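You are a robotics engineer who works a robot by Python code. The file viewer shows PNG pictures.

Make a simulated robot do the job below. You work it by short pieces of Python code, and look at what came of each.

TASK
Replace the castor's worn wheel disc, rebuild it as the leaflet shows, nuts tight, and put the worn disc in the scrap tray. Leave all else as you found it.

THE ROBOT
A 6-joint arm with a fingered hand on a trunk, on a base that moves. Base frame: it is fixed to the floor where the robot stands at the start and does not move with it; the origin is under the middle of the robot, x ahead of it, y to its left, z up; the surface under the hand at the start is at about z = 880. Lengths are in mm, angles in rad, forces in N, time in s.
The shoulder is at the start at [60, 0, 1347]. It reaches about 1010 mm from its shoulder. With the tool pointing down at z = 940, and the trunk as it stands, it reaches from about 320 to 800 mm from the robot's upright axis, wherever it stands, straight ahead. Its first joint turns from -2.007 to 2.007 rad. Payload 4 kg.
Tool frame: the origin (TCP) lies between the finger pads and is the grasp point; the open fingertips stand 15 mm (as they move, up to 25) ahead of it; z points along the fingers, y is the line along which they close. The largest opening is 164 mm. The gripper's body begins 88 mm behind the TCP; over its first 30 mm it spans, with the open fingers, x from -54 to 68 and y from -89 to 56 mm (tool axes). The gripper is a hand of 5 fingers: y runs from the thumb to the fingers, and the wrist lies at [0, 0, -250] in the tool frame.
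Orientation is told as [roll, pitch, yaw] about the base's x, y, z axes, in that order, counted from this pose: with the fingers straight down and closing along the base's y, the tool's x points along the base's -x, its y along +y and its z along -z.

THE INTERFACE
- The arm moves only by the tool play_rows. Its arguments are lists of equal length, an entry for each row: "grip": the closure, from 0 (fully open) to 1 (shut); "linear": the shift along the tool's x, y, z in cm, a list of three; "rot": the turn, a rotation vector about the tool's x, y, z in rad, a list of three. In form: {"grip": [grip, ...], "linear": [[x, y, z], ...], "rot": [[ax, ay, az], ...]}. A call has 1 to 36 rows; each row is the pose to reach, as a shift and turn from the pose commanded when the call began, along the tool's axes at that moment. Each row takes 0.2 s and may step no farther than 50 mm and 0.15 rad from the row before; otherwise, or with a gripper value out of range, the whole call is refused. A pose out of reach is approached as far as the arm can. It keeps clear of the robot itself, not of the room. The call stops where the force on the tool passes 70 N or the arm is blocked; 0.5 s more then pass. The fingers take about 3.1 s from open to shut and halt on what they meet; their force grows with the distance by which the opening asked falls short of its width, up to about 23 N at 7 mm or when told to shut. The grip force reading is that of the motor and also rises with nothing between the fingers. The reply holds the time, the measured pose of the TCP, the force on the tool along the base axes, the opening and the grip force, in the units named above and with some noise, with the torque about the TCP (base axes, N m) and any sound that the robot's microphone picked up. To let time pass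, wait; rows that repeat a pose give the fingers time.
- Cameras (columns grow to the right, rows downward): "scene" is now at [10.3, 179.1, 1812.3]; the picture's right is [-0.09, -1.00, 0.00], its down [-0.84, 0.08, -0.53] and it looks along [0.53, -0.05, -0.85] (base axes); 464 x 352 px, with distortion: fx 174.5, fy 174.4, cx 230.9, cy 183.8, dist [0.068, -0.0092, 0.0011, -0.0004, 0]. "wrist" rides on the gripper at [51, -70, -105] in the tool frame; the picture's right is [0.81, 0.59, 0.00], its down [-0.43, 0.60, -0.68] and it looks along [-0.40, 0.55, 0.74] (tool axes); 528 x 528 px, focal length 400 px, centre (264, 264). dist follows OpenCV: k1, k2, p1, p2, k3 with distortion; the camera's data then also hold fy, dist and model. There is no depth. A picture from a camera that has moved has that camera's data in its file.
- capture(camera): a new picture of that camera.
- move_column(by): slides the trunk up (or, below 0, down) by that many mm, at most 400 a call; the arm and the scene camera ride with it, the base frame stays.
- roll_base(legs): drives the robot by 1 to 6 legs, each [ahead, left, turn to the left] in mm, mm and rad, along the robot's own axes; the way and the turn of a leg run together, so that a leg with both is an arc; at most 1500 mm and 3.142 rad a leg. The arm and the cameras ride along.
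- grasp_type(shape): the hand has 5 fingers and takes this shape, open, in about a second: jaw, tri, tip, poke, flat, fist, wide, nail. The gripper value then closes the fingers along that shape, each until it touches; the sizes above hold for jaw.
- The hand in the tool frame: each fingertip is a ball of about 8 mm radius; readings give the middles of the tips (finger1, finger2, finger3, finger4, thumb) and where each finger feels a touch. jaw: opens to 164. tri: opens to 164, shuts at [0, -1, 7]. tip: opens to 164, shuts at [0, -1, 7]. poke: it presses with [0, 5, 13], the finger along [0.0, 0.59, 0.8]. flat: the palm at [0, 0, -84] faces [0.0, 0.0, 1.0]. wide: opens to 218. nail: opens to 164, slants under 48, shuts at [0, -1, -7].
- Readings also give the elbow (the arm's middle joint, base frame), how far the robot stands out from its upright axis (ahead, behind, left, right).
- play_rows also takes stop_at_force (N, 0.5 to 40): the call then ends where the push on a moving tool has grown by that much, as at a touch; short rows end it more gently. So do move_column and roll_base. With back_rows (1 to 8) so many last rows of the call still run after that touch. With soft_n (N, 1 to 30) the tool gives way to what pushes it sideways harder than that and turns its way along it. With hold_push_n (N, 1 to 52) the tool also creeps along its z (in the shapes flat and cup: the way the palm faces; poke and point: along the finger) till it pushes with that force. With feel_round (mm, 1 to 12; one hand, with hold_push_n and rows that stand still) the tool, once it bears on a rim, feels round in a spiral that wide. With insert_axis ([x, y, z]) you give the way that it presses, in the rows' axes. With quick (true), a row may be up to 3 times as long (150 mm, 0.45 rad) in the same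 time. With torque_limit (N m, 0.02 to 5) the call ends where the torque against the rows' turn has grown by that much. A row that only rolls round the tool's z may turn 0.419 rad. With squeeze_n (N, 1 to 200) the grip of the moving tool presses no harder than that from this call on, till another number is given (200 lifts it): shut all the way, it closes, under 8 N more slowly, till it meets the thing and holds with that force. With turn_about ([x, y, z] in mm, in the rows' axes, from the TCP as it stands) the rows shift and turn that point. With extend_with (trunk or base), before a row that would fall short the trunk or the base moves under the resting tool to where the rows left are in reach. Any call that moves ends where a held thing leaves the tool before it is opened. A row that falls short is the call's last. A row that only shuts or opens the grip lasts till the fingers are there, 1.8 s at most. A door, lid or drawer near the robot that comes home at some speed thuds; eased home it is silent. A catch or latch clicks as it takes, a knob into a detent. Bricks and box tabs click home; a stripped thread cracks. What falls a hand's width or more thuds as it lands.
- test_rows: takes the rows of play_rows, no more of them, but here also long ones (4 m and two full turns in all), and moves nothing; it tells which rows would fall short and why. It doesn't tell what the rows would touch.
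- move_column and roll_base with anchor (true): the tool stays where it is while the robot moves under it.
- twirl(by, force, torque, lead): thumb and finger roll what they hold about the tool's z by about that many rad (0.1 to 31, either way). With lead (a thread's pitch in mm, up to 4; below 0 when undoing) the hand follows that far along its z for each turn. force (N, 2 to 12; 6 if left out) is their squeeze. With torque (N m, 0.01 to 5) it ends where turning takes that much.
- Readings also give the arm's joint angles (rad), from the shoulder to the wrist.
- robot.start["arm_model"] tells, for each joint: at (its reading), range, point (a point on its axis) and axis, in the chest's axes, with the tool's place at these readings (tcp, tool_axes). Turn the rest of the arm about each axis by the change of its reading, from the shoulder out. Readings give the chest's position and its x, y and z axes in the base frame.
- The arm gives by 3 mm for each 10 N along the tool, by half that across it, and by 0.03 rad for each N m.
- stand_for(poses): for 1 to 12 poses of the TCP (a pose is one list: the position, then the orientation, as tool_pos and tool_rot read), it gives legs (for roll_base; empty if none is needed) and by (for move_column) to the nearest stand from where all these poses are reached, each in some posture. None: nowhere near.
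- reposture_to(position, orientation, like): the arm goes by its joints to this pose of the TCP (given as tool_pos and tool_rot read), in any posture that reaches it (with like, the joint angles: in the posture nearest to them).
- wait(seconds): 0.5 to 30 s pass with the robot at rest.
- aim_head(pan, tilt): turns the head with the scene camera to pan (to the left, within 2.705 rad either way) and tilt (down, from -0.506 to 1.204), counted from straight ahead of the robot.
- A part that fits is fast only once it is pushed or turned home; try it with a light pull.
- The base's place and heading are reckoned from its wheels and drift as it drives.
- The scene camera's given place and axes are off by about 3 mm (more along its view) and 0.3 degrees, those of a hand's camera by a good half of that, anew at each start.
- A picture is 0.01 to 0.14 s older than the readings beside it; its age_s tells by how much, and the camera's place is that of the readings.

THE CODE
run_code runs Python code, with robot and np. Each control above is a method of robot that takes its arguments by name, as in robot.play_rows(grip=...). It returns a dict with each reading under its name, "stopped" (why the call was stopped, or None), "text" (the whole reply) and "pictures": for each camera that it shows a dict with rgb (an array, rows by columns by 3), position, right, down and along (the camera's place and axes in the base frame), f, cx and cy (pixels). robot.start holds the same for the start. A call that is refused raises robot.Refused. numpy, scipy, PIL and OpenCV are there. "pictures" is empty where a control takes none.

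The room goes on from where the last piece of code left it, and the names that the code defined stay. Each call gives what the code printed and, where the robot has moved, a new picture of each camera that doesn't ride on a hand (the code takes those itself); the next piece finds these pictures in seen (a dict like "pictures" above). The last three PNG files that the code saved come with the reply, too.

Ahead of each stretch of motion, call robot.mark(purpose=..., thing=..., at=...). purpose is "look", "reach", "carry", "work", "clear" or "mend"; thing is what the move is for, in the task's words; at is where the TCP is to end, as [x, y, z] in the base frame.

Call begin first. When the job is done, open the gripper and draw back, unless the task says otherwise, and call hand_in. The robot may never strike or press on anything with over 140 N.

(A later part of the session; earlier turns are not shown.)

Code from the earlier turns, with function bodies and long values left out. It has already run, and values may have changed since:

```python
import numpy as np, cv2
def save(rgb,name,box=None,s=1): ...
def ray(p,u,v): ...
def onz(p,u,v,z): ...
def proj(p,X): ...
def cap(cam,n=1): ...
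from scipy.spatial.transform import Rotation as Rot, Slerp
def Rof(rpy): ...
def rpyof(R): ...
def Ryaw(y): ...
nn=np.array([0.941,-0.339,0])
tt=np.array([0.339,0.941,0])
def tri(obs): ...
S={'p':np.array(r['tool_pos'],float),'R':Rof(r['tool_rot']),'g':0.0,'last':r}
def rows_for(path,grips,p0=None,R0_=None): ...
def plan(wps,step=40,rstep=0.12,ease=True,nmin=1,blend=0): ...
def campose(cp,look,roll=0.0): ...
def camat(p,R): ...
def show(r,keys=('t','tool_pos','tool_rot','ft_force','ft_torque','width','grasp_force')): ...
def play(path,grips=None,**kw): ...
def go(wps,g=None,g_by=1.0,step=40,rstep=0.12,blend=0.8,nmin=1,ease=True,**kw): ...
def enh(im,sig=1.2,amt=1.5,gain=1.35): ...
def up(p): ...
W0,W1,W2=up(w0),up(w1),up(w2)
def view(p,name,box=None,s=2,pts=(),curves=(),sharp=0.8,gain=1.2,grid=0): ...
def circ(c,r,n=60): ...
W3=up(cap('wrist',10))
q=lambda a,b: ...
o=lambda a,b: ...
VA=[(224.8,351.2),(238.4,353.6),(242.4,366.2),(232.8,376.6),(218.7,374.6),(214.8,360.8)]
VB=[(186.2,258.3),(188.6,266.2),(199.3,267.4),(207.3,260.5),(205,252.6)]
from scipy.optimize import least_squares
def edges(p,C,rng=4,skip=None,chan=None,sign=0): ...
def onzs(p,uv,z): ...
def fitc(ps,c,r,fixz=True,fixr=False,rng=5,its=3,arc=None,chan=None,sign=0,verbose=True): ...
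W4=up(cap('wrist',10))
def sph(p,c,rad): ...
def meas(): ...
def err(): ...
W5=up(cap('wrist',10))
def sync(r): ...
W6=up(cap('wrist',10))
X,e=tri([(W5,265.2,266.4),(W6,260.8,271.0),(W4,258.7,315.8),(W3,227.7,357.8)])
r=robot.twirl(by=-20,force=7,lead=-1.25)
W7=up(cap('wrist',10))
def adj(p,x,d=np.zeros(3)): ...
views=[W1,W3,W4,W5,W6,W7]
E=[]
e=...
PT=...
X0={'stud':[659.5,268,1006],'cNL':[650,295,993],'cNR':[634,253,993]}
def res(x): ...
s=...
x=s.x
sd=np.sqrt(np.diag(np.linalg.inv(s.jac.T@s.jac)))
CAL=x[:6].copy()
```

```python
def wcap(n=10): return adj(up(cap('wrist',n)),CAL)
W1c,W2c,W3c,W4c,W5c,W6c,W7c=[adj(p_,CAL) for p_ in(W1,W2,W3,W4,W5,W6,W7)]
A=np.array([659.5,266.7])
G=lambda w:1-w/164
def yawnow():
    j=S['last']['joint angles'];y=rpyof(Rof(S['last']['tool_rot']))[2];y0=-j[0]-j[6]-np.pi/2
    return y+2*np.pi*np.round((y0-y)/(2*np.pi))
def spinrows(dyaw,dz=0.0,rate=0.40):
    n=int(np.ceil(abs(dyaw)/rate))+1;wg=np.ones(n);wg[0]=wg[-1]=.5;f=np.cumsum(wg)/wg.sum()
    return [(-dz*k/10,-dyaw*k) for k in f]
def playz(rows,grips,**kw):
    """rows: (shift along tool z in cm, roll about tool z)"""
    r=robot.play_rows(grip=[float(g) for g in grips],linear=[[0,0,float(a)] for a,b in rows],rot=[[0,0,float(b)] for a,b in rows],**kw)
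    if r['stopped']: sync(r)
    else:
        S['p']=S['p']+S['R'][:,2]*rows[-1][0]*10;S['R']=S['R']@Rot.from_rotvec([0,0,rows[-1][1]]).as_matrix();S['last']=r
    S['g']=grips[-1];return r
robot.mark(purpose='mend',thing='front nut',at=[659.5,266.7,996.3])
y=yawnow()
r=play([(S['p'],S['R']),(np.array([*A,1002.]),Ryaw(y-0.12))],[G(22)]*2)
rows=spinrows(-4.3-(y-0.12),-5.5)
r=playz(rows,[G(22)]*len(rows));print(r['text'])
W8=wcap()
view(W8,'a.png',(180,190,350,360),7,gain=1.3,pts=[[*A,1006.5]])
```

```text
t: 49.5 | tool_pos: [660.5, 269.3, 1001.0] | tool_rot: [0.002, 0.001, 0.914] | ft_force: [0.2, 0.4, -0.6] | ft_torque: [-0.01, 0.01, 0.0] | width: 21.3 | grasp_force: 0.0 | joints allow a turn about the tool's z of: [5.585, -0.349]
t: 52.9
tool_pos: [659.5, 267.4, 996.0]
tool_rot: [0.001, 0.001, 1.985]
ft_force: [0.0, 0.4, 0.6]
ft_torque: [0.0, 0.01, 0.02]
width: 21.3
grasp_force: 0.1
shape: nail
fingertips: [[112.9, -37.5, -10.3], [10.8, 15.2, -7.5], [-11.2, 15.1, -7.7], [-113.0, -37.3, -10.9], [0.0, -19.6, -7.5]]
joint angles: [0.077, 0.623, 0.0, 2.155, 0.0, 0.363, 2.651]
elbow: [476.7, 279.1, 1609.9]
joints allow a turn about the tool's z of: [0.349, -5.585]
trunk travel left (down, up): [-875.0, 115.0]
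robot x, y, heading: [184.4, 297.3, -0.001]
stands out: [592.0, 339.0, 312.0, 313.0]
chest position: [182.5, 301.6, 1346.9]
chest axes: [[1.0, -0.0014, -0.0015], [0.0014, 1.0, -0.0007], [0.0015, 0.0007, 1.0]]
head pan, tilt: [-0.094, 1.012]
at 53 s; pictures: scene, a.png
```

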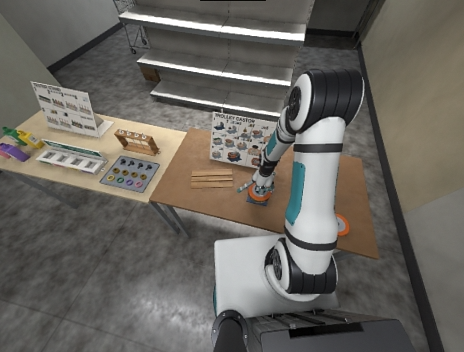

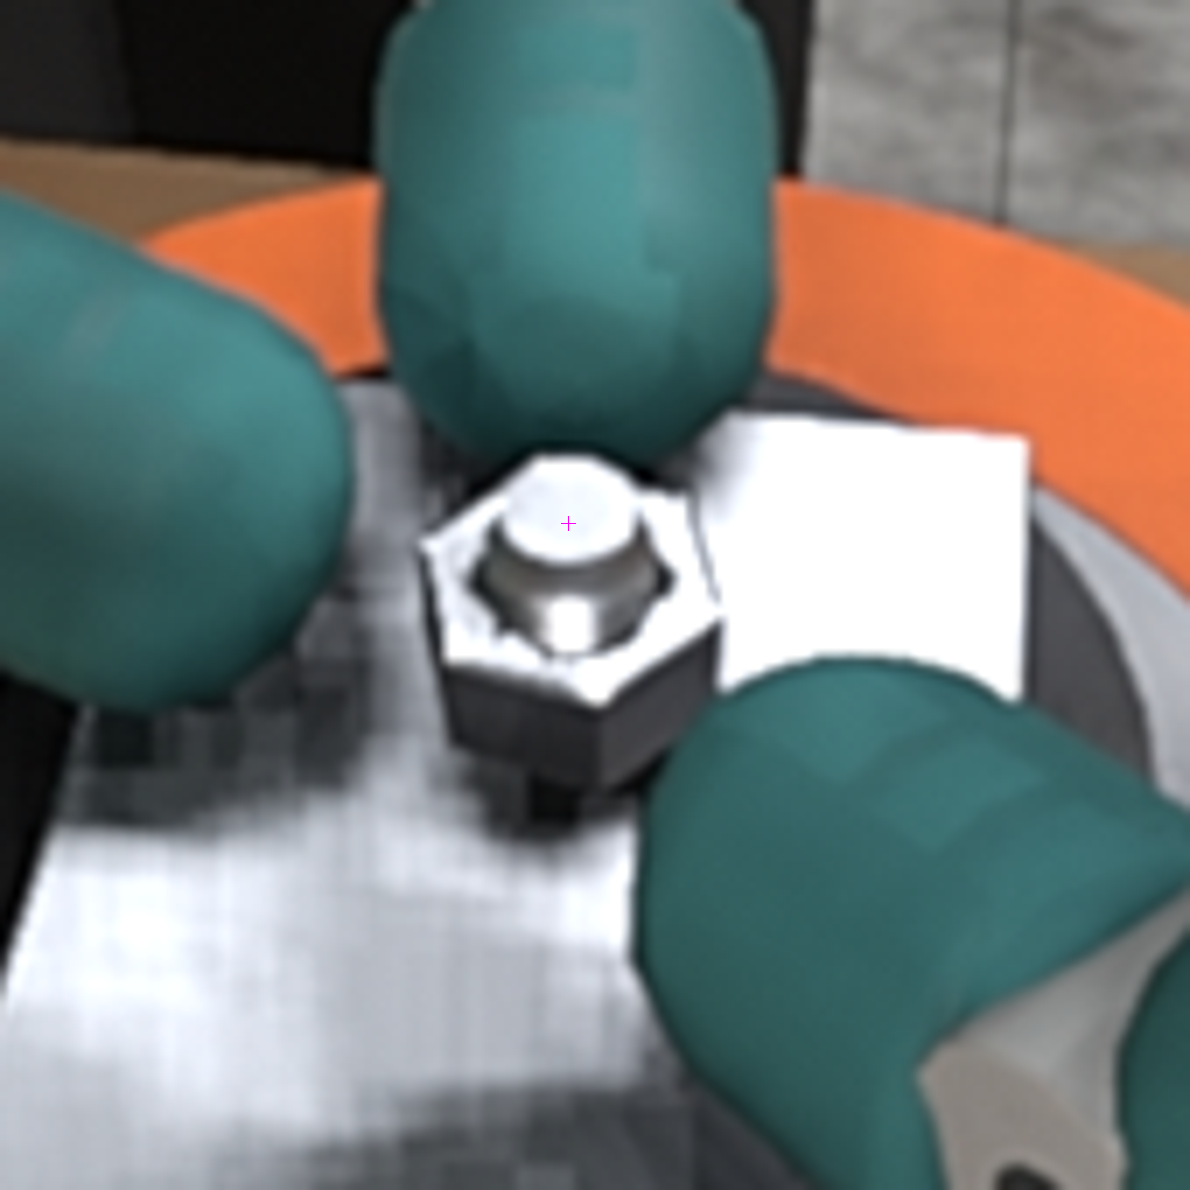

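```python
def brief(r,tag=''):
    print(tag,'t',r['t'],'p',r['tool_pos'],'rot',r['tool_rot'],'F',r['ft_force'],'T',r['ft_torque'],'w',r['width'],'gf',r['grasp_force'],r['stopped'] or '',[l for l in r['text'].split('\n') if 'sound' in l.lower() or 'heard' in l.lower() or 'touch' in l.lower()])
robot.mark(purpose='work',thing='front nut',at=[659.5,266.7,997])
r=playz([(0,0)],[1.0],squeeze_n=7);print(r['text'])
rows=spinrows(5.236,1.04);r=playz(rows,[1.0]*len(rows));brief(r)
W9=wcap(6)
view(W9,'a.png',(180,190,350,360),7,gain=1.3,pts=[[*A,1006.5]])
```

```text
t: 54.2
tool_pos: [659.2, 267.3, 996.1]
tool_rot: [0.001, -0.001, 1.99]
ft_force: [-0.7, 0.1, 0.3]
mean force: [-0.5, 0.03, 0.46]
ft_torque: [-0.02, -0.01, 0.0]
width: 10.2
grasp_force: 7.8
shape: nail
fingertips: [[102.6, -33.6, -2.2], [8.2, 10.7, -7.4], [-8.3, 10.5, -8.2], [-104.4, -33.4, -3.9], [0.2, -11.9, -7.5]]
touch: [-, [3.9, 6.1, -6.9], [-3.5, 6.3, -6.3], -, [1.2, -7.4, -6.0]]
joint angles: [0.077, 0.623, 0.0, 2.155, -0.002, 0.363, 2.646]
elbow: [476.7, 279.1, 1609.9]
joints allow a turn about the tool's z of: [0.349, -5.585]
trunk travel left (down, up): [-875.0, 115.0]
robot x, y, heading: [184.4, 297.3, -0.001]
stands out: [592.0, 339.0, 312.0, 313.0]
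chest position: [182.4, 301.6, 1346.9]
chest axes: [[1.0, -0.0014, -0.0014], [0.0014, 1.0, -0.0007], [0.0014, 0.0007, 1.0]]
head pan, tilt: [-0.094, 1.012]
 t 57.6 p [660.9, 267.0, 1001.2] rot [-0.011, -0.018, 0.33] F [-2.7, 3.7, 0.7] T [-0.02, 0.0, 0.0] w 8.5 gf 7.3 stopped in row 15: the held thing left the tool; the commanded pose is now the measured one ['touch: [-, [7.0, 4.7, -0.8], [-5.3, 3.9, -1.8], -, [2.3, -2.7, -2.9]]']
at 58 s; pictures: scene, a.png
```

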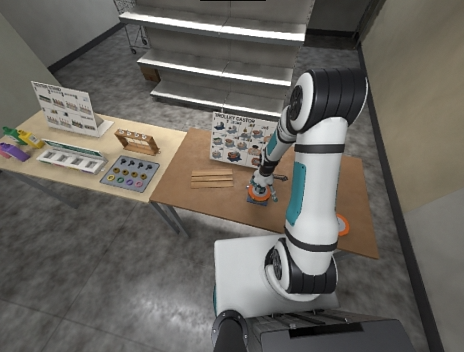

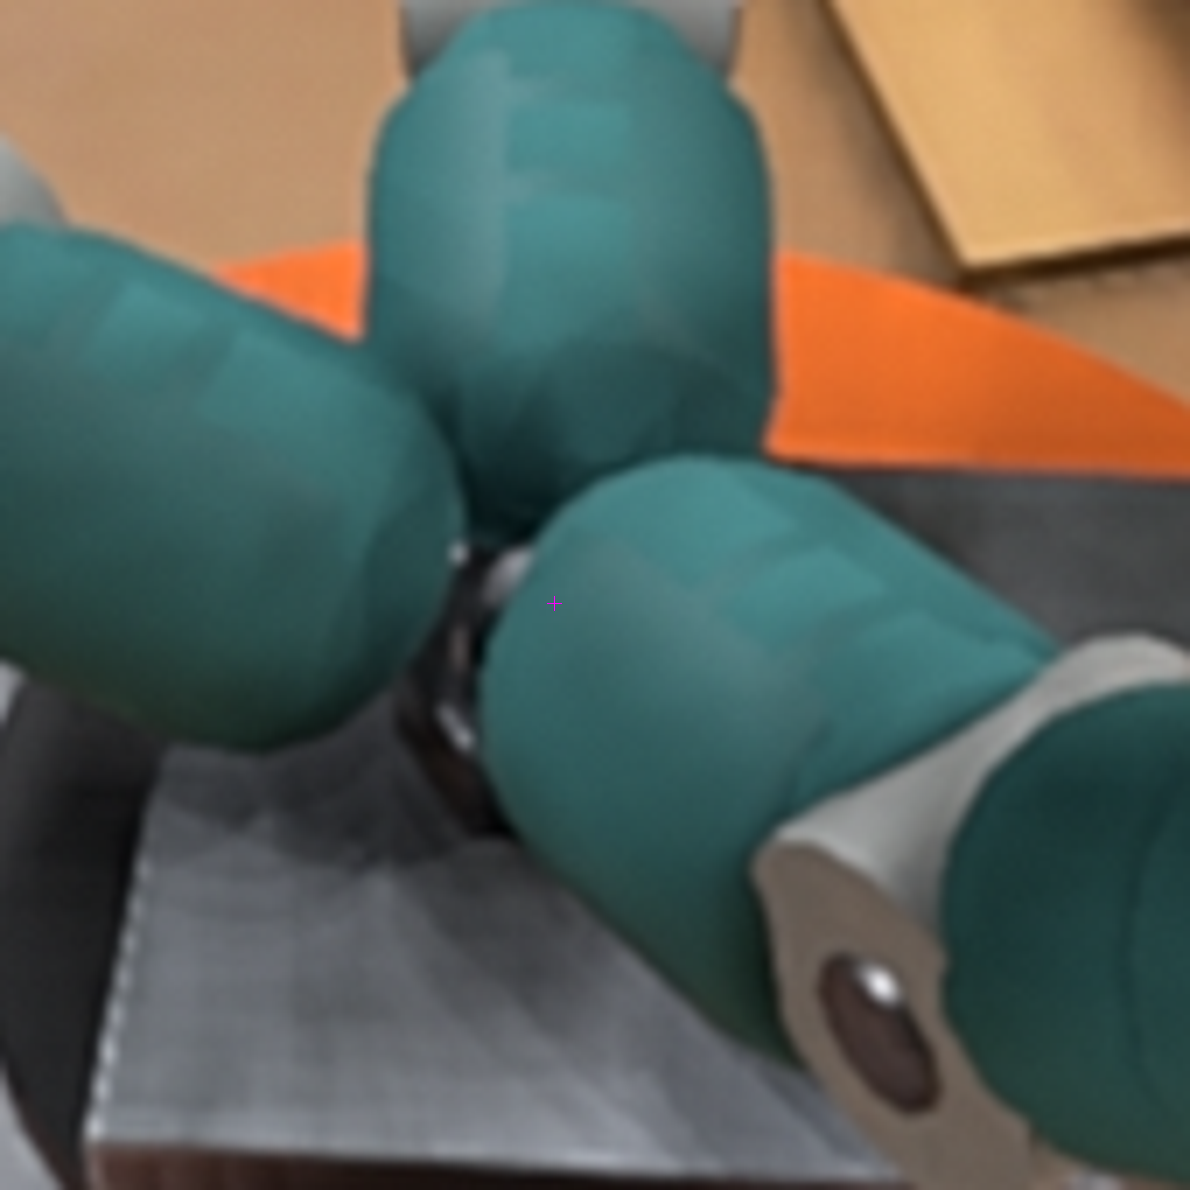

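```python
robot.mark(purpose='mend',thing='front nut',at=[659.5,266.7,1028])
y=yawnow()
r=play([(S['p'],S['R']),(np.array([*A,1012.]),Ryaw(y-0.1)),(np.array([*A,1028.]),Ryaw(y-0.22))],[G(24),G(30),G(50)])
r=robot.grasp_type(shape='tip');S['g']=0;S['last']=r;brief(r)
rows=spinrows(-4.3-(y-0.22),0)
r=playz(rows,[G(22)]*len(rows));print(r['text'])
W10=wcap()
view(W10,'a.png',None,2.5,gain=1.1,pts=[[*A,1006.5]],grid=50)
u,v=proj(W10,[*A,1003])[0];view(W10,'b.png',(u-35,v-35,u+35,v+35),14,gain=1.0,pts=[[*A,1006.5]],grid=5)
```

```text
t: 60.5 | tool_pos: [660.3, 263.8, 1028.8] | tool_rot: [-0.001, -0.002, 0.107] | ft_force: [-1.2, -0.4, 0.4] | ft_torque: [-0.02, 0.02, -0.01] | width: 48.7 | grasp_force: 0.0 | joints allow a turn about the tool's z of: [4.712, -1.222]
 t 61.4 p [660.5, 263.9, 1028.7] rot [0.001, 0.0, 0.109] F [-0.6, 0.7, 0.5] T [-0.01, 0.0, 0.02] w 154.4 gf 0.1  []
t: 64.5
tool_pos: [659.8, 265.1, 1028.9]
tool_rot: [-0.003, -0.002, 1.974]
ft_force: [0.2, -0.3, 1.3]
ft_torque: [0.01, 0.04, -0.02]
width: 24.5
grasp_force: 0.1
shape: tip
fingertips: [[111.8, -35.5, -9.9], [10.2, 15.1, 6.4], [-11.0, 13.5, 4.8], [-108.6, -34.2, -7.4], [-0.2, -21.6, 6.3]]
joint angles: [0.082, 0.538, 0.0, 2.176, 0.009, 0.424, 2.648]
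elbow: [451.9, 277.6, 1631.6]
joints allow a turn about the tool's z of: [0.349, -5.585]
trunk travel left (down, up): [-875.0, 115.0]
robot x, y, heading: [178.6, 297.9, -0.0]
stands out: [592.0, 339.0, 312.0, 313.0]
chest position: [182.7, 300.4, 1347.4]
chest axes: [[1.0, -0.001, -0.0013], [0.001, 1.0, -0.0007], [0.0014, 0.0007, 1.0]]
head pan, tilt: [-0.094, 1.012]
at 65 s; pictures: scene, a.png, b.png
```

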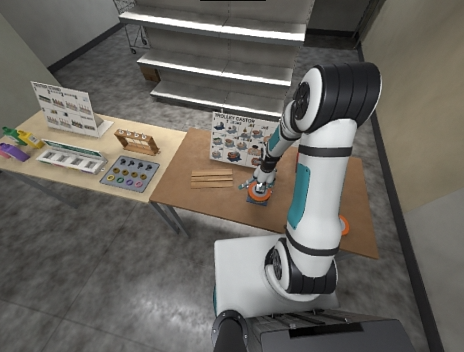

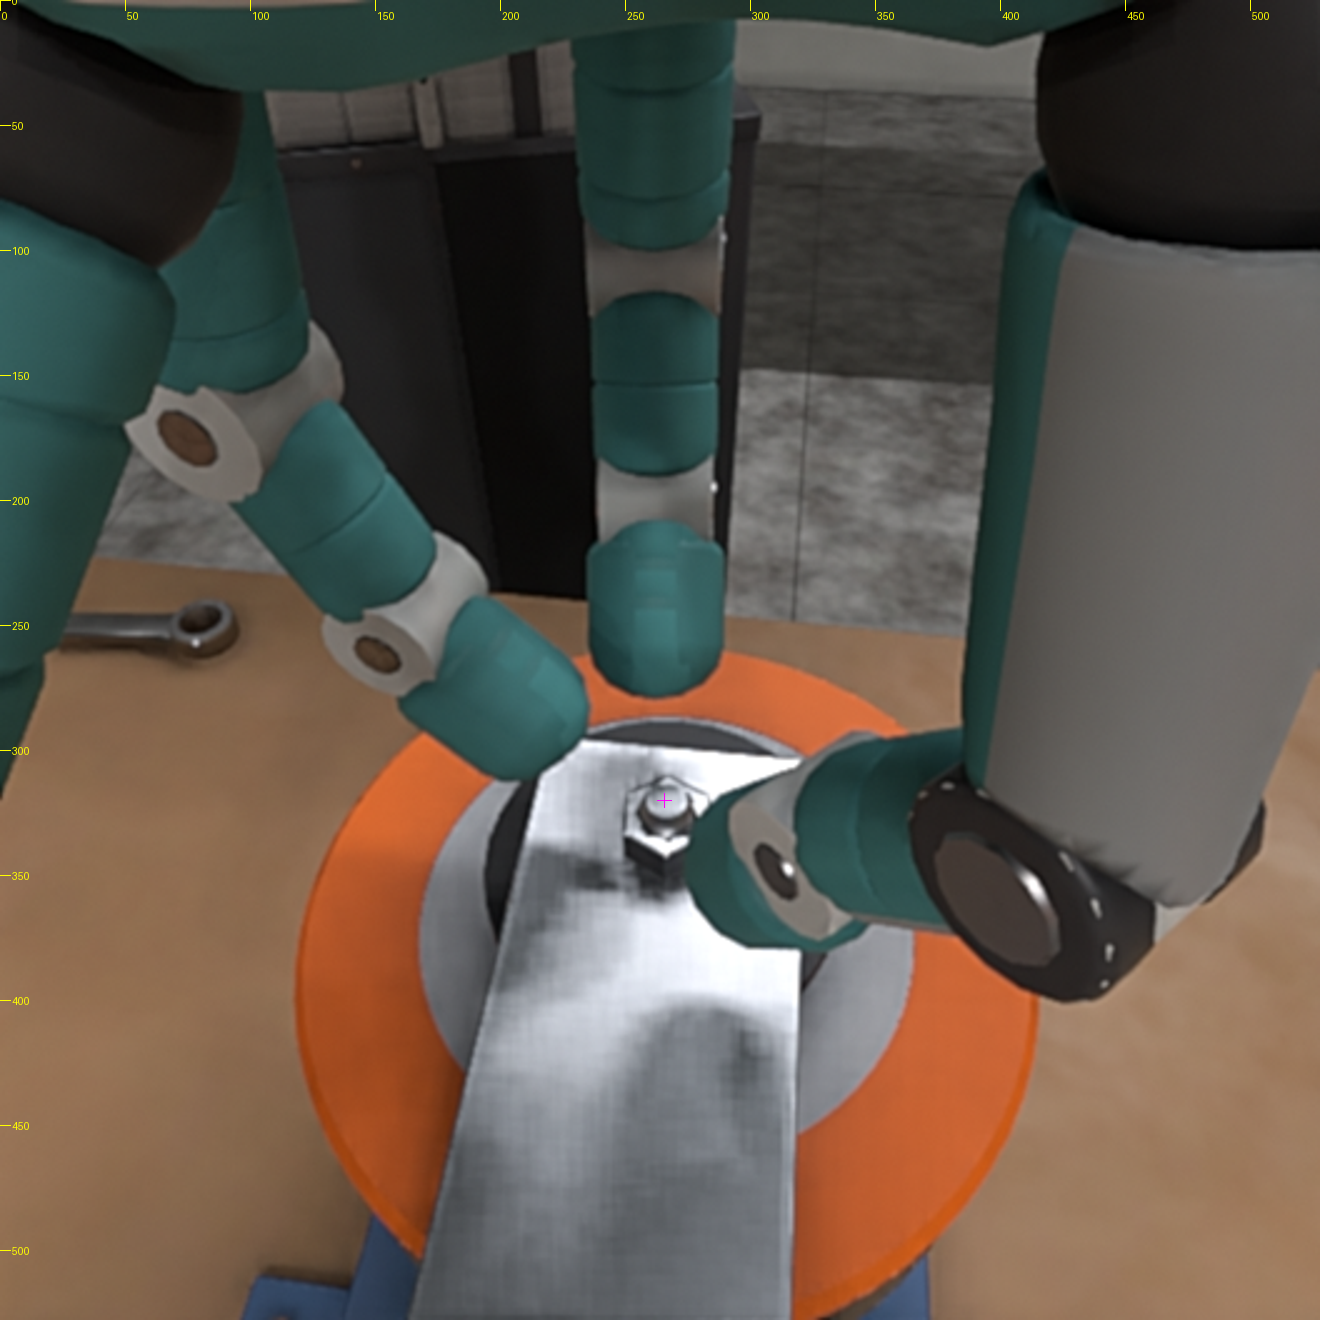

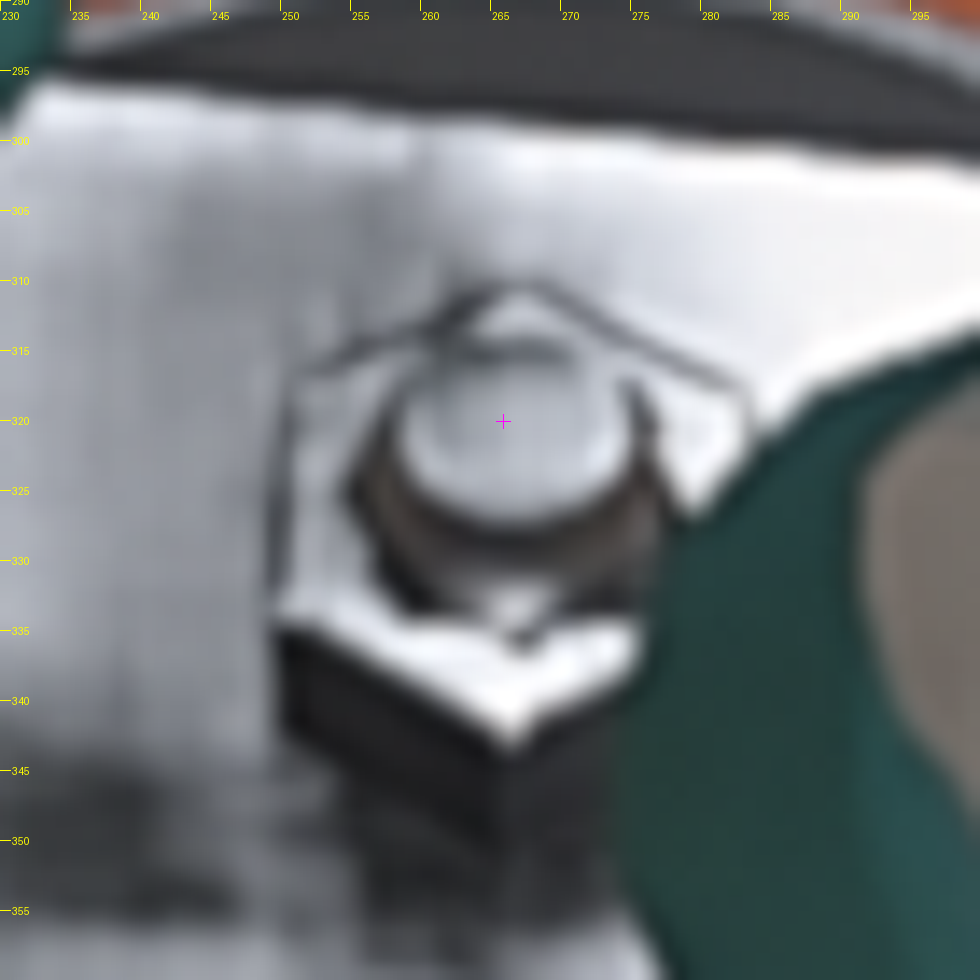

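```python
def fixpose(p,yaw,n=1,g=None,**kw):
    """go to p, vertical, allowing for the steady error between command and reading"""
    pm,Rm=meas();S['p']=pm;S['R']=Rm
    return go([(np.array(p,float),Ryaw(yaw))],g=g,nmin=n,**kw)
robot.mark(purpose='work',thing='front nut',at=[659.5,266.7,1016])
r=fixpose([659.4,266.5,1011.3],-4.3,n=3)
def stroke(d,dz,sq=7,**kw):
    rows=[(0,0)]+spinrows(d,dz);r=playz(rows,[1.0]*len(rows),squeeze_n=sq,**kw);brief(r,'stroke');return r
def rewind(d,dz,w=21):
    rows=[(0,0)]+spinrows(d,dz);r=playz(rows,[G(w)]*len(rows));brief(r,'rewind');return r
for i in range(2):
    r=stroke(5.236,1.04)
    if i==0: print(r['fingertips'])
    if r['stopped']: break
    r=rewind(-5.236,-1.04)
    if r['stopped']: break
W11=wcap()
u,v=proj(W11,[*A,1003])[0];view(W11,'b.png',(u-45,v-45,u+45,v+45),12,gain=1.0,pts=[[*A,1006.5]],grid=5)
```

```text
t: 65.7 | tool_pos: [658.8, 266.1, 1010.6] | tool_rot: [-0.004, -0.001, 1.985] | ft_force: [-0.2, 0.1, 2.3] | ft_torque: [-0.03, -0.01, -0.02] | width: 22.0 | grasp_force: 0.1 | touch: [-, [7.6, 16.2, 15.8], [-8.6, 15.6, 16.2], -, -] | joints allow a turn about the tool's z of: [0.349, -5.585]
stroke t 69.8 p [658.2, 265.6, 1012.1] rot [0.002, 0.008, 0.942] F [-3.2, 0.2, 3.5] T [0.03, -0.02, 0.0] w 9.2 gf 4.9  ['touch: [-, [2.0, 6.1, 9.1], [-6.4, 6.0, 8.5], -, [-2.6, -6.2, 9.6]]']
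[[90.7, -28.3, 3.9], [5.8, 9.3, 5.7], [-7.5, 9.7, 6.8], [-92.4, -30.0, 3.8], [0.2, -12.4, 6.9]]
rewind t 74.8 p [658.1, 266.5, 1010.7] rot [0.003, -0.001, 1.987] F [-1.3, 0.2, 2.8] T [0.0, -0.02, 0.01] w 20.9 gf 0.1  ['touch: [-, [12.4, 12.7, 15.8], -, -, [0.1, -18.5, 15.7]]']
stroke t 78.4 p [659.4, 267.0, 1011.2] rot [0.002, 0.005, 0.949] F [-1.9, 3.9, 2.2] T [0.02, 0.0, -0.01] w 9.6 gf 7.0  ['touch: [-, [4.3, 8.2, 7.7], [-4.5, 7.6, 7.1], -, [-0.4, -5.5, 6.5]]']
rewind t 83.2 p [658.7, 266.4, 1010.2] rot [0.003, 0.0, 1.987] F [0.9, 0.5, 2.1] T [0.04, -0.01, 0.01] w 22.6 gf 0.1  ['touch: [-, -, [-7.8, 15.1, 16.1], -, [-0.4, -20.1, 15.4]]']
at 83 s; pictures: scene, b.png
```

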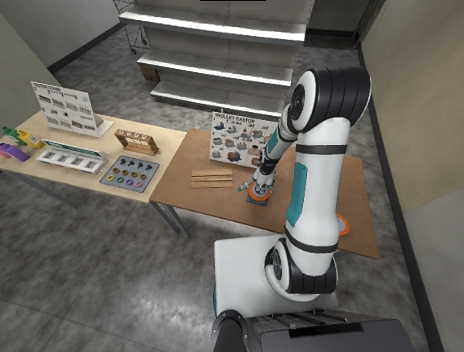

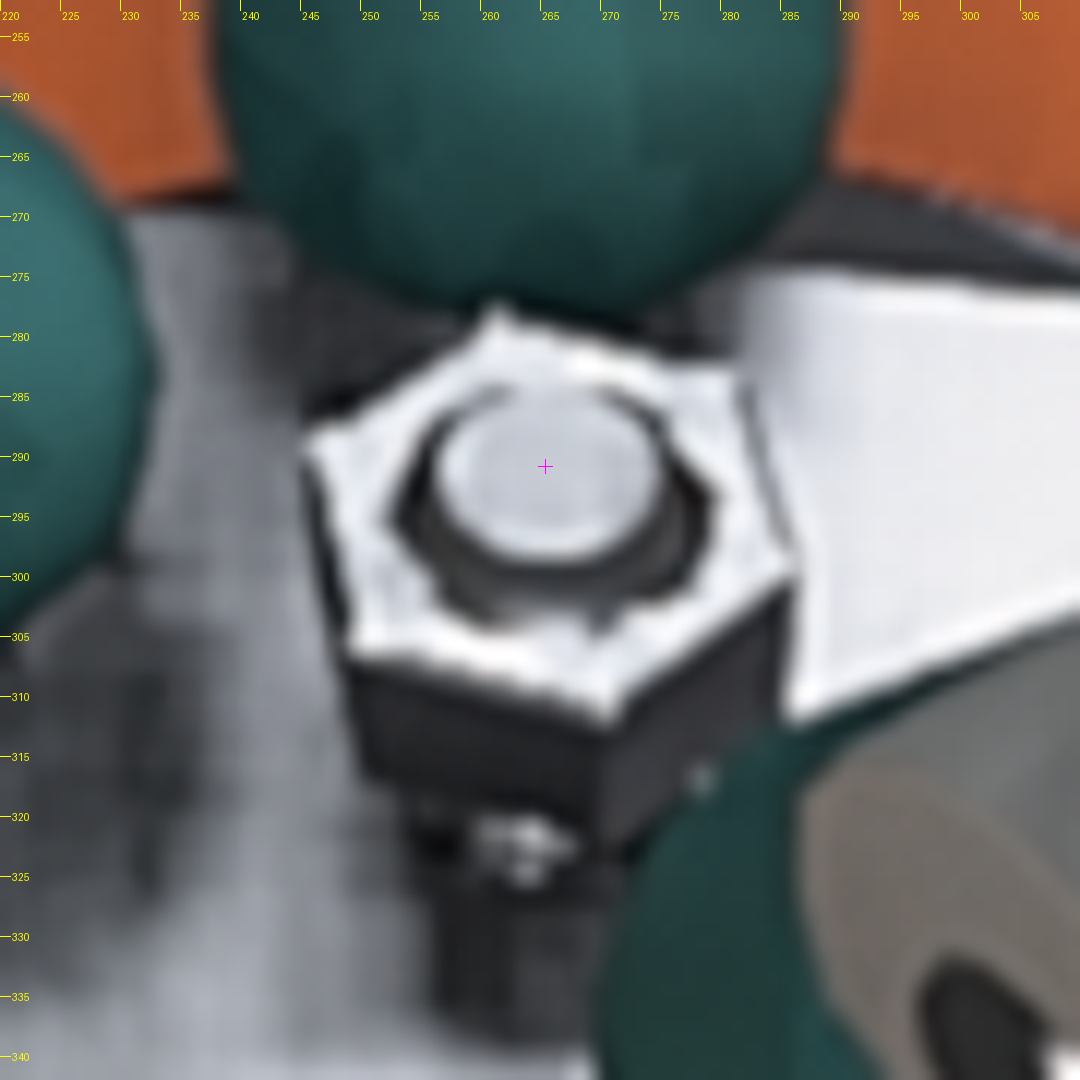

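```python
def stroke(d,dz,sq=7,z0=0,**kw):
    rows=[(-z0/10,0)]+[(a-z0/10,b) for a,b in spinrows(d,dz)];r=playz(rows,[1.0]*len(rows),squeeze_n=sq,**kw);brief(r,'stroke');return r
for i,(z0,back) in enumerate(((1.8,-1.04),(0,-0.6),(0,0),(0,0))):
    r=stroke(5.236,1.04,z0=z0)
    print(r['fingertips'])
    if r['stopped']: break
    r=rewind(-5.236,back)
    if r['stopped']: break
W11=wcap()
u,v=proj(W11,[*A,1005])[0];view(W11,'b.png',(u-45,v-45,u+45,v+45),12,gain=1.0,pts=[[*A,1006.5]],grid=5)
```

```text
stroke t 86.8 p [660.0, 268.3, 1014.1] rot [0.001, 0.005, 0.945] F [0.1, 4.3, 3.7] T [0.06, 0.01, -0.03] w 8.0 gf 6.4  ['touch: [-, [4.1, 6.9, 8.3], [-2.9, 5.9, 7.9], -, [0.6, -5.9, 8.2]]']
[[89.9, -29.4, 5.5], [6.7, 10.9, 6.3], [-7.9, 10.2, 6.3], [-95.0, -30.9, 3.1], [1.0, -12.7, 6.3]]
rewind t 91.6 p [658.6, 266.0, 1011.5] rot [0.002, -0.002, 1.985] F [0.5, 0.4, -0.5] T [-0.03, 0.03, -0.02] w 21.4 gf 0.1  []
stroke t 95.7 p [659.5, 267.2, 1012.7] rot [-0.002, 0.004, 0.945] F [-0.1, 1.6, 0.8] T [0.01, 0.02, 0.0] w 8.4 gf 6.2  ['touch: [-, [4.6, 6.4, 7.5], [-2.6, 6.8, 5.9], -, [0.3, -6.0, 6.6]]']
[[88.7, -28.4, 4.8], [8.3, 11.3, 6.2], [-7.9, 10.7, 6.8], [-88.9, -29.2, 4.8], [0.2, -12.3, 7.3]]
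rewind t 100.2 p [660.1, 266.3, 1012.4] rot [0.004, 0.001, 1.985] F [-0.3, -0.6, -0.1] T [0.04, 0.0, -0.03] w 22.3 gf 0.1  []
stroke t 104.3 p [658.6, 266.7, 1013.3] rot [-0.002, 0.009, 0.942] F [-0.3, 0.6, 0.5] T [0.02, 0.0, -0.01] w 9.3 gf 4.8  ['touch: [-, [3.5, 6.1, 7.9], [-4.1, 6.9, 8.4], -, [-0.1, -6.3, 7.0]]']
[[99.7, -32.0, 0.5], [6.4, 11.3, 6.8], [-7.9, 11.4, 7.6], [-99.5, -32.9, -0.2], [-0.1, -11.8, 7.2]]
rewind t 108.9 p [658.4, 265.1, 1013.3] rot [0.002, 0.002, 1.984] F [0.4, -0.4, -0.2] T [-0.01, -0.01, 0.0] w 20.4 gf 0.1  []
stroke t 113.2 p [657.6, 265.6, 1013.8] rot [0.0, 0.01, 0.943] F [-1.7, -0.2, -0.5] T [0.01, -0.05, 0.02] w 11.3 gf 4.5  ['touch: [-, [2.0, 5.9, 7.1], [-6.5, 6.5, 7.3], -, [-0.5, -6.4, 6.7]]']
[[88.5, -29.1, 4.5], [7.3, 9.8, 5.7], [-8.0, 11.9, 5.8], [-88.9, -29.0, 5.3], [-1.2, -11.8, 6.3]]
rewind t 117.7 p [659.3, 265.7, 1014.8] rot [0.003, -0.002, 1.985] F [-0.8, 0.3, -0.4] T [0.01, 0.01, 0.01] w 20.3 gf 0.1  []
at 118 s; pictures: scene, b.png
```

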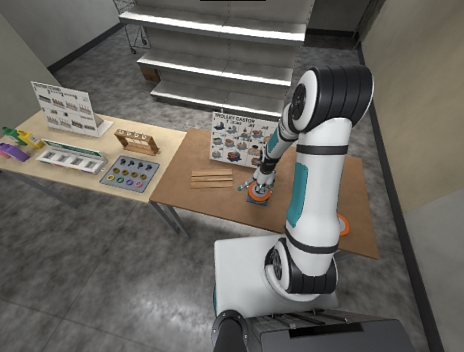

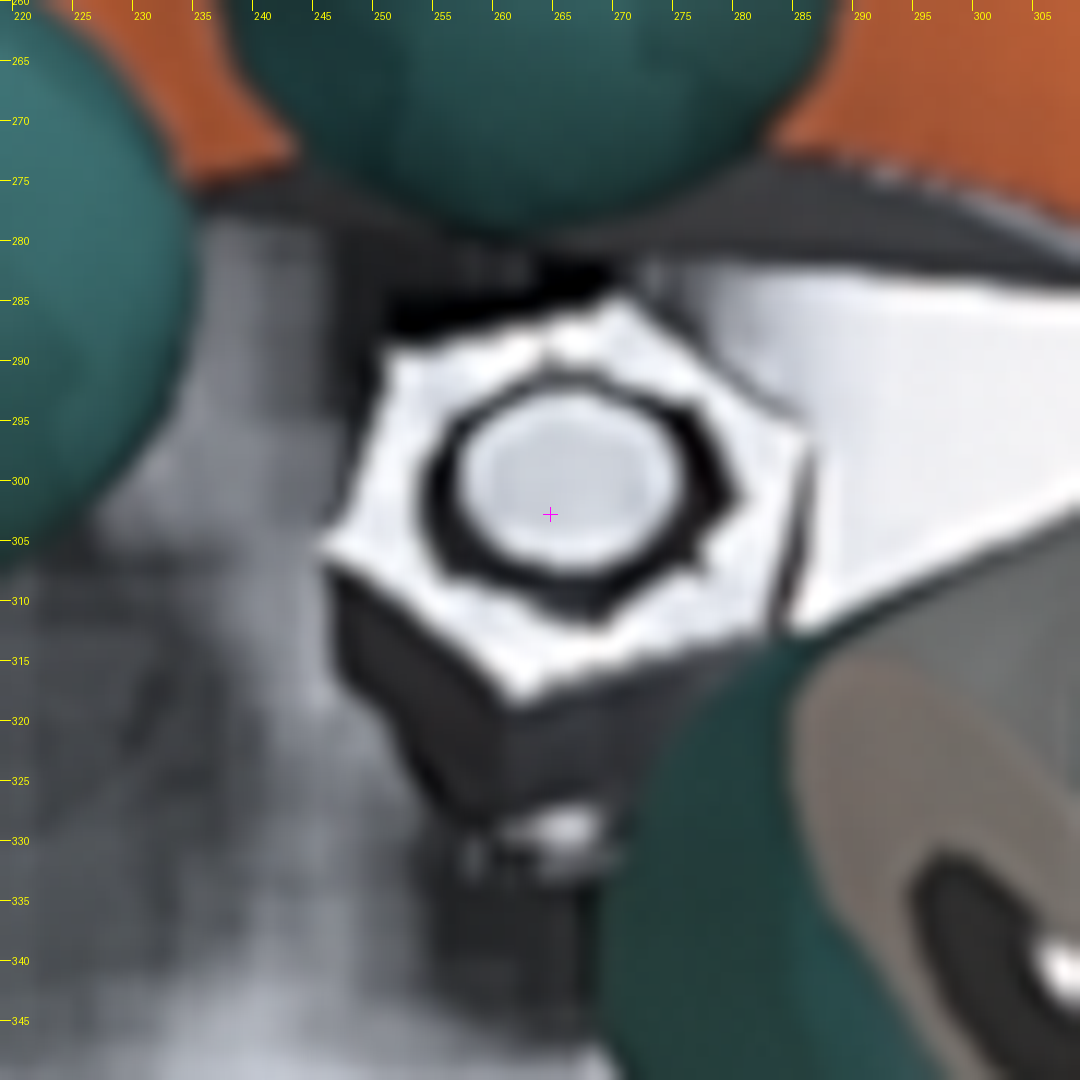

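```python
robot.mark(purpose='work',thing='front nut',at=[659.5,266.7,1030])
r=play([(S['p']+[0,0.5,-2.6],S['R'])])
r=playz([(0,0)],[1.0],squeeze_n=7);brief(r)
r=playz([(-z/10,0) for z in (1,2,3.5,5,7,10,14,18)],[1.0]*8,stop_at_force=4);brief(r)
W12=wcap()
u,v=proj(W12,[*A,1010])[0];view(W12,'b.png',(u-70,v-70,u+70,v+70),8,gain=1.1,pts=[[*A,1006.5]],grid=10)
```

```text
t: 118.1 | tool_pos: [658.9, 265.9, 1011.9] | tool_rot: [0.006, -0.001, 1.988] | ft_force: [-0.3, -0.4, 0.3] | ft_torque: [-0.01, 0.01, 0.02] | width: 20.3 | grasp_force: 0.0 | joints allow a turn about the tool's z of: [0.349, -5.585]
 t 119.4 p [659.1, 265.8, 1012.0] rot [0.004, -0.001, 1.99] F [-0.2, -0.3, 0.0] T [0.04, 0.01, 0.01] w 8.5 gf 4.7  ['touch: [-, [2.7, 5.7, 6.8], [-6.9, 5.5, 6.7], -, [-1.9, -7.7, 6.6]]']
 t 121.5 p [660.2, 266.5, 1030.9] rot [0.004, -0.001, 1.99] F [1.0, -0.5, 0.0] T [0.02, 0.0, 0.0] w 8.3 gf 4.4  ['touch: [-, [2.6, 6.6, 7.3], [-6.9, 6.7, 7.2], -, [-1.2, -5.5, 7.2]]']
at 122 s; pictures: scene, b.png
```

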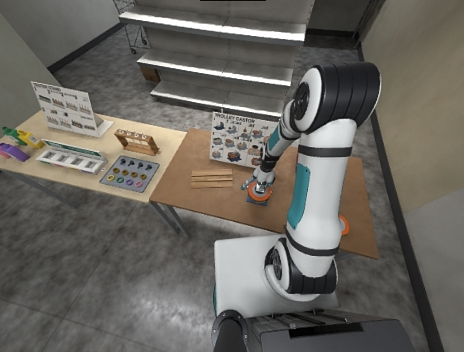

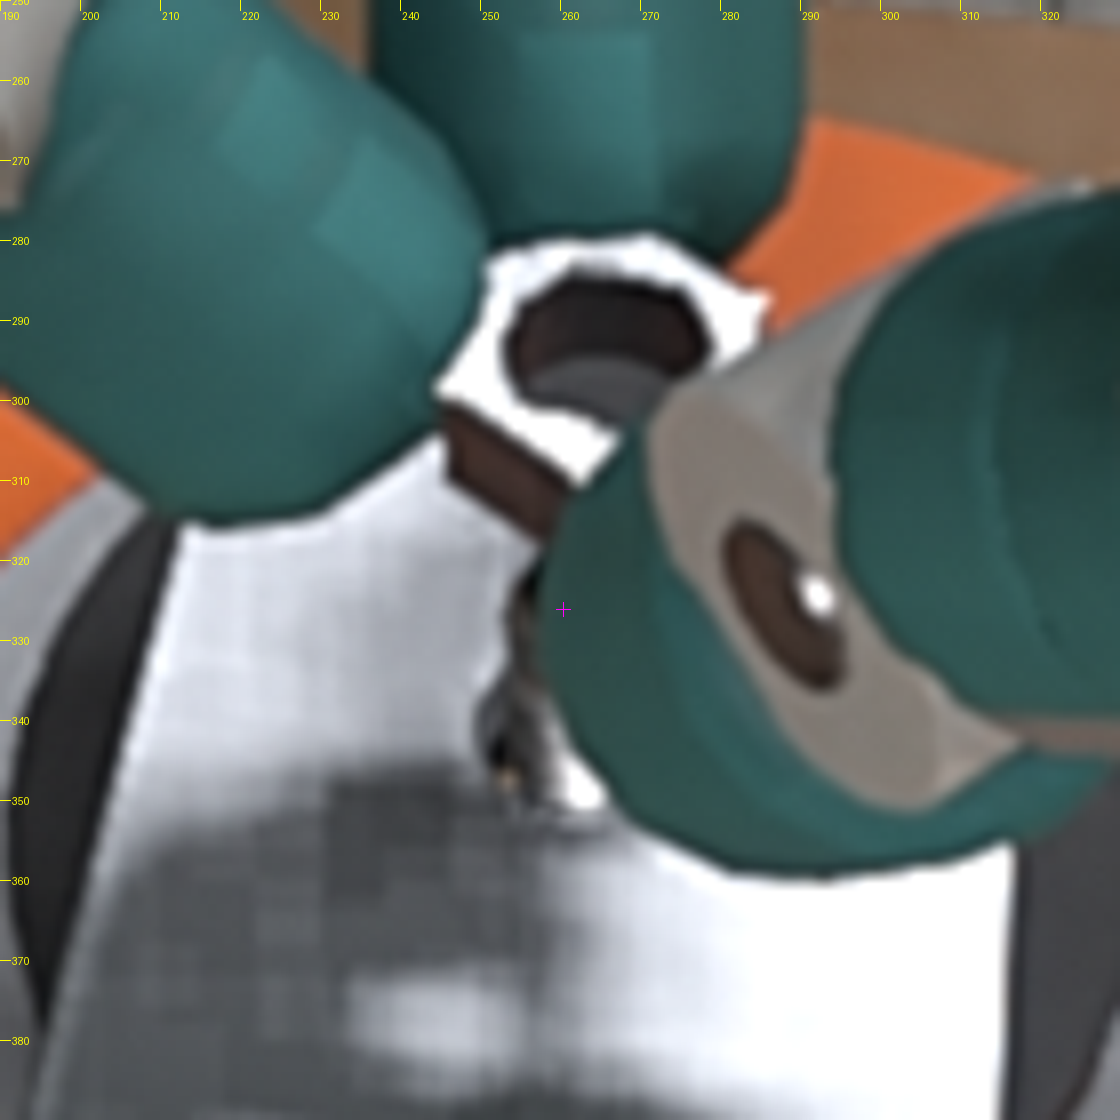

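```python
NT=lambda n,t,z=0.:n*nn+t*tt+np.array([0,0,z])
def ypath(wps,step=42,rstep=0.13,blend=0.9,nmin=1,ease=True):
    """wps: (p, unwrapped yaw), tool vertical; long turns are split so they go the right way round"""
    y0=yawnow();p0=S['p'];out=[]
    for p,y in wps:
        k=int(np.ceil(abs(y-y0)/2.0)) or 1
        for i in range(1,k+1): out.append((p0+(np.array(p,float)-p0)*i/k,Ryaw(y0+(y-y0)*i/k)))
        p0=np.array(p,float);y0=y
    return plan(out,step,rstep,ease,nmin,blend)
def goy(wps,g=None,g_from=0.0,g_by=1.0,step=42,rstep=0.13,blend=0.9,nmin=1,resync=True,**kw):
    if resync: S['p'],S['R']=meas()
    path=ypath(wps,step,rstep,blend,nmin);n=len(path)
    gs=[S['g']]*n if g is None else [S['g']+(g-S['g'])*float(np.clip(((i+1)/n-g_from)/max(1e-6,g_by-g_from),0,1)) for i in range(n)]
    while len(path)>36:
        r=play(path[:30],gs[:30],**kw);path=path[30:];gs=gs[30:]
        if r['stopped']: return r
    return play(path,gs,**kw)
def down(z_to,first=(),step=1.5,f=2.5,**kw):
    """straight down from the commanded pose, with a force stop"""
    zs=list(first);z=zs[-1] if zs else S['p'][2]
    while z>z_to+1e-6: z=max(z_to,z-step);zs.append(z)
    return play([(np.array([S['p'][0],S['p'][1],z]),S['R']) for z in zs],stop_at_force=f,**kw)
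NA=NT(480,205);print(NA)
robot.mark(purpose='carry',thing='front nut',at=[NA[0],NA[1],895])
p0=meas()[0]
r=goy([(p0+(NA+[0,0,p0[2]]-p0)*0.7+[0,0,5],-4.3),(NA+[0,0,975],-4.3),(NA+[0,0,912],-4.3)])
W13=wcap(6);view(W13,'a.png',None,2,grid=50)
r=down(885,first=(907,903,900))
```

```text
[521.17  30.19   0.  ]
t: 124.6 | tool_pos: [520.8, 30.8, 911.4] | tool_rot: [-0.002, 0.007, 1.98] | ft_force: [-0.2, 0.9, -0.1] | ft_torque: [0.03, -0.03, 0.03] | width: 7.6 | grasp_force: 4.9 | touch: [-, [1.7, 5.9, 7.1], [-6.6, 5.5, 7.0], -, [-2.1, -7.5, 7.2]] | joints allow a turn about the tool's z of: [1.047, -4.887]
t: 126.5 | tool_pos: [520.9, 30.3, 895.9] | tool_rot: [-0.001, 0.006, 1.98] | ft_force: [0.2, 0.6, 0.5] | ft_torque: [0.02, 0.0, 0.03] | width: 8.6 | grasp_force: 6.3 | touch: [-, [1.4, 5.6, 6.7], [-6.1, 6.0, 7.5], -, [-1.1, -5.4, 7.2]] | joints allow a turn about the tool's z of: [1.047, -5.061] | stopped in row 7: the force on the tool changed by as much as was asked; the commanded pose now lies on the row's line, as far along as the tool got
at 126 s; pictures: scene, a.png
```

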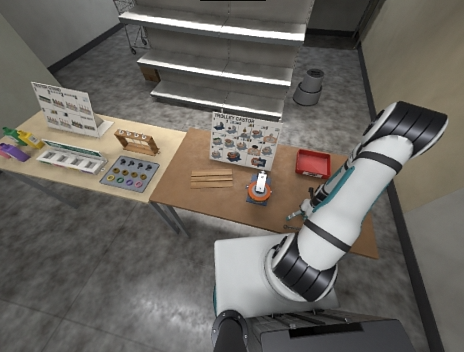

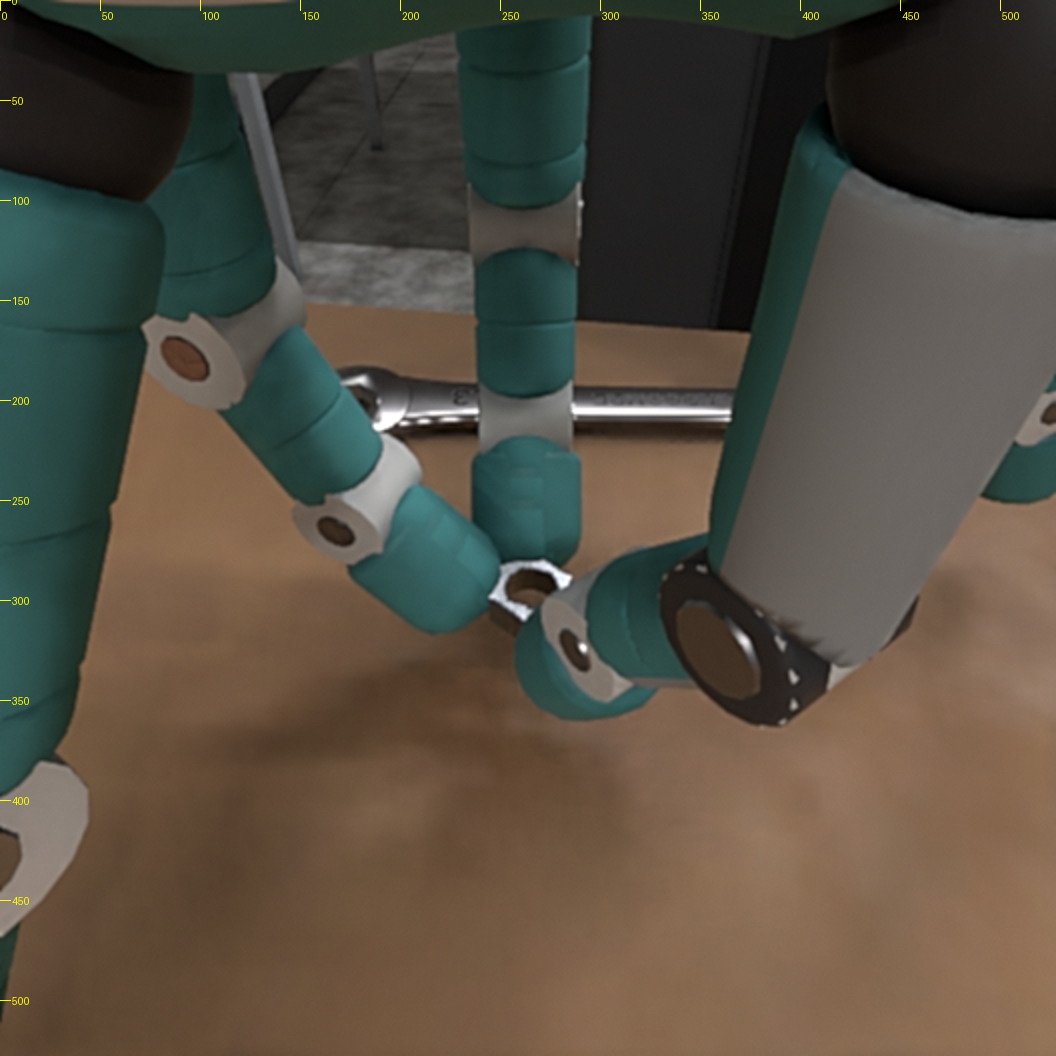

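```python
robot.mark(purpose='clear',thing='front nut',at=[521,30,915])
r=playz([(0,0),(-0.6,0),(-1.8,0)],[G(24)]*3);brief(r)
WA=wcap(6);u,v=proj(WA,NA+[0,0,884])[0];view(WA,'a.png',(u-50,v-50,u+50,v+50),8,grid=10,pts=[NA+[0,0,886.5]])
zt=1000.7
P=np.array([onz(W3c,u,v,zt) for u,v in VA]);cA=P.mean(0);print(cA)
P=np.array([onz(W3c,u,v,zt) for u,v in VB]);cB=(P[0]+P[3]+P[1]+P[4])/4;print(cB,np.linalg.norm(cB-cA),np.degrees(np.arctan2(*(cB-cA)[[1,0]])))
B=A+(cB-cA)[:2];print(B)
robot.mark(purpose='reach',thing='rear nut',at=[B[0],B[1],1030])
p0=meas()[0];pB=np.array([*B,1035.])
yB=np.radians(-200)
r=goy([(np.array([p0[0],p0[1],975]),-4.3),(p0+(pB-p0)*[.3,.3,0]+[0,0,1045-p0[2]],-4.1),(pB+[0,0,10],yB),(pB-[0,0,5],yB)])
W14=wcap();u,v=proj(W14,[*B,1003])[0]
view(W14,'b.png',None,2,grid=50,gain=1)
view(W14,'c.png',(u-35,v-35,u+35,v+35),14,gain=1.0,pts=[[*B,1006.5]],grid=5)
```

```text
t 128.4 p [520.3, 31.1, 914.0] rot [-0.002, 0.008, 1.98] F [-0.9, -0.9, 0.0] T [0.03, 0.02, 0.01] w 25.0 gf 0.1  []
[ 659.93  266.69 1000.7 ]
[ 734.14  239.12 1000.7 ] 79.16649859386028 -20.384289930533406
[733.71 239.13]
t: 131.7 | tool_pos: [734.5, 238.9, 1031.8] | tool_rot: [-0.004, -0.002, 2.797] | ft_force: [-0.6, 0.4, -0.1] | ft_torque: [0.01, 0.03, 0.04] | width: 25.0 | grasp_force: 0.1 | joints allow a turn about the tool's z of: [1.222, -4.712]
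at 132 s; pictures: scene, a.png, b.png, c.png
```

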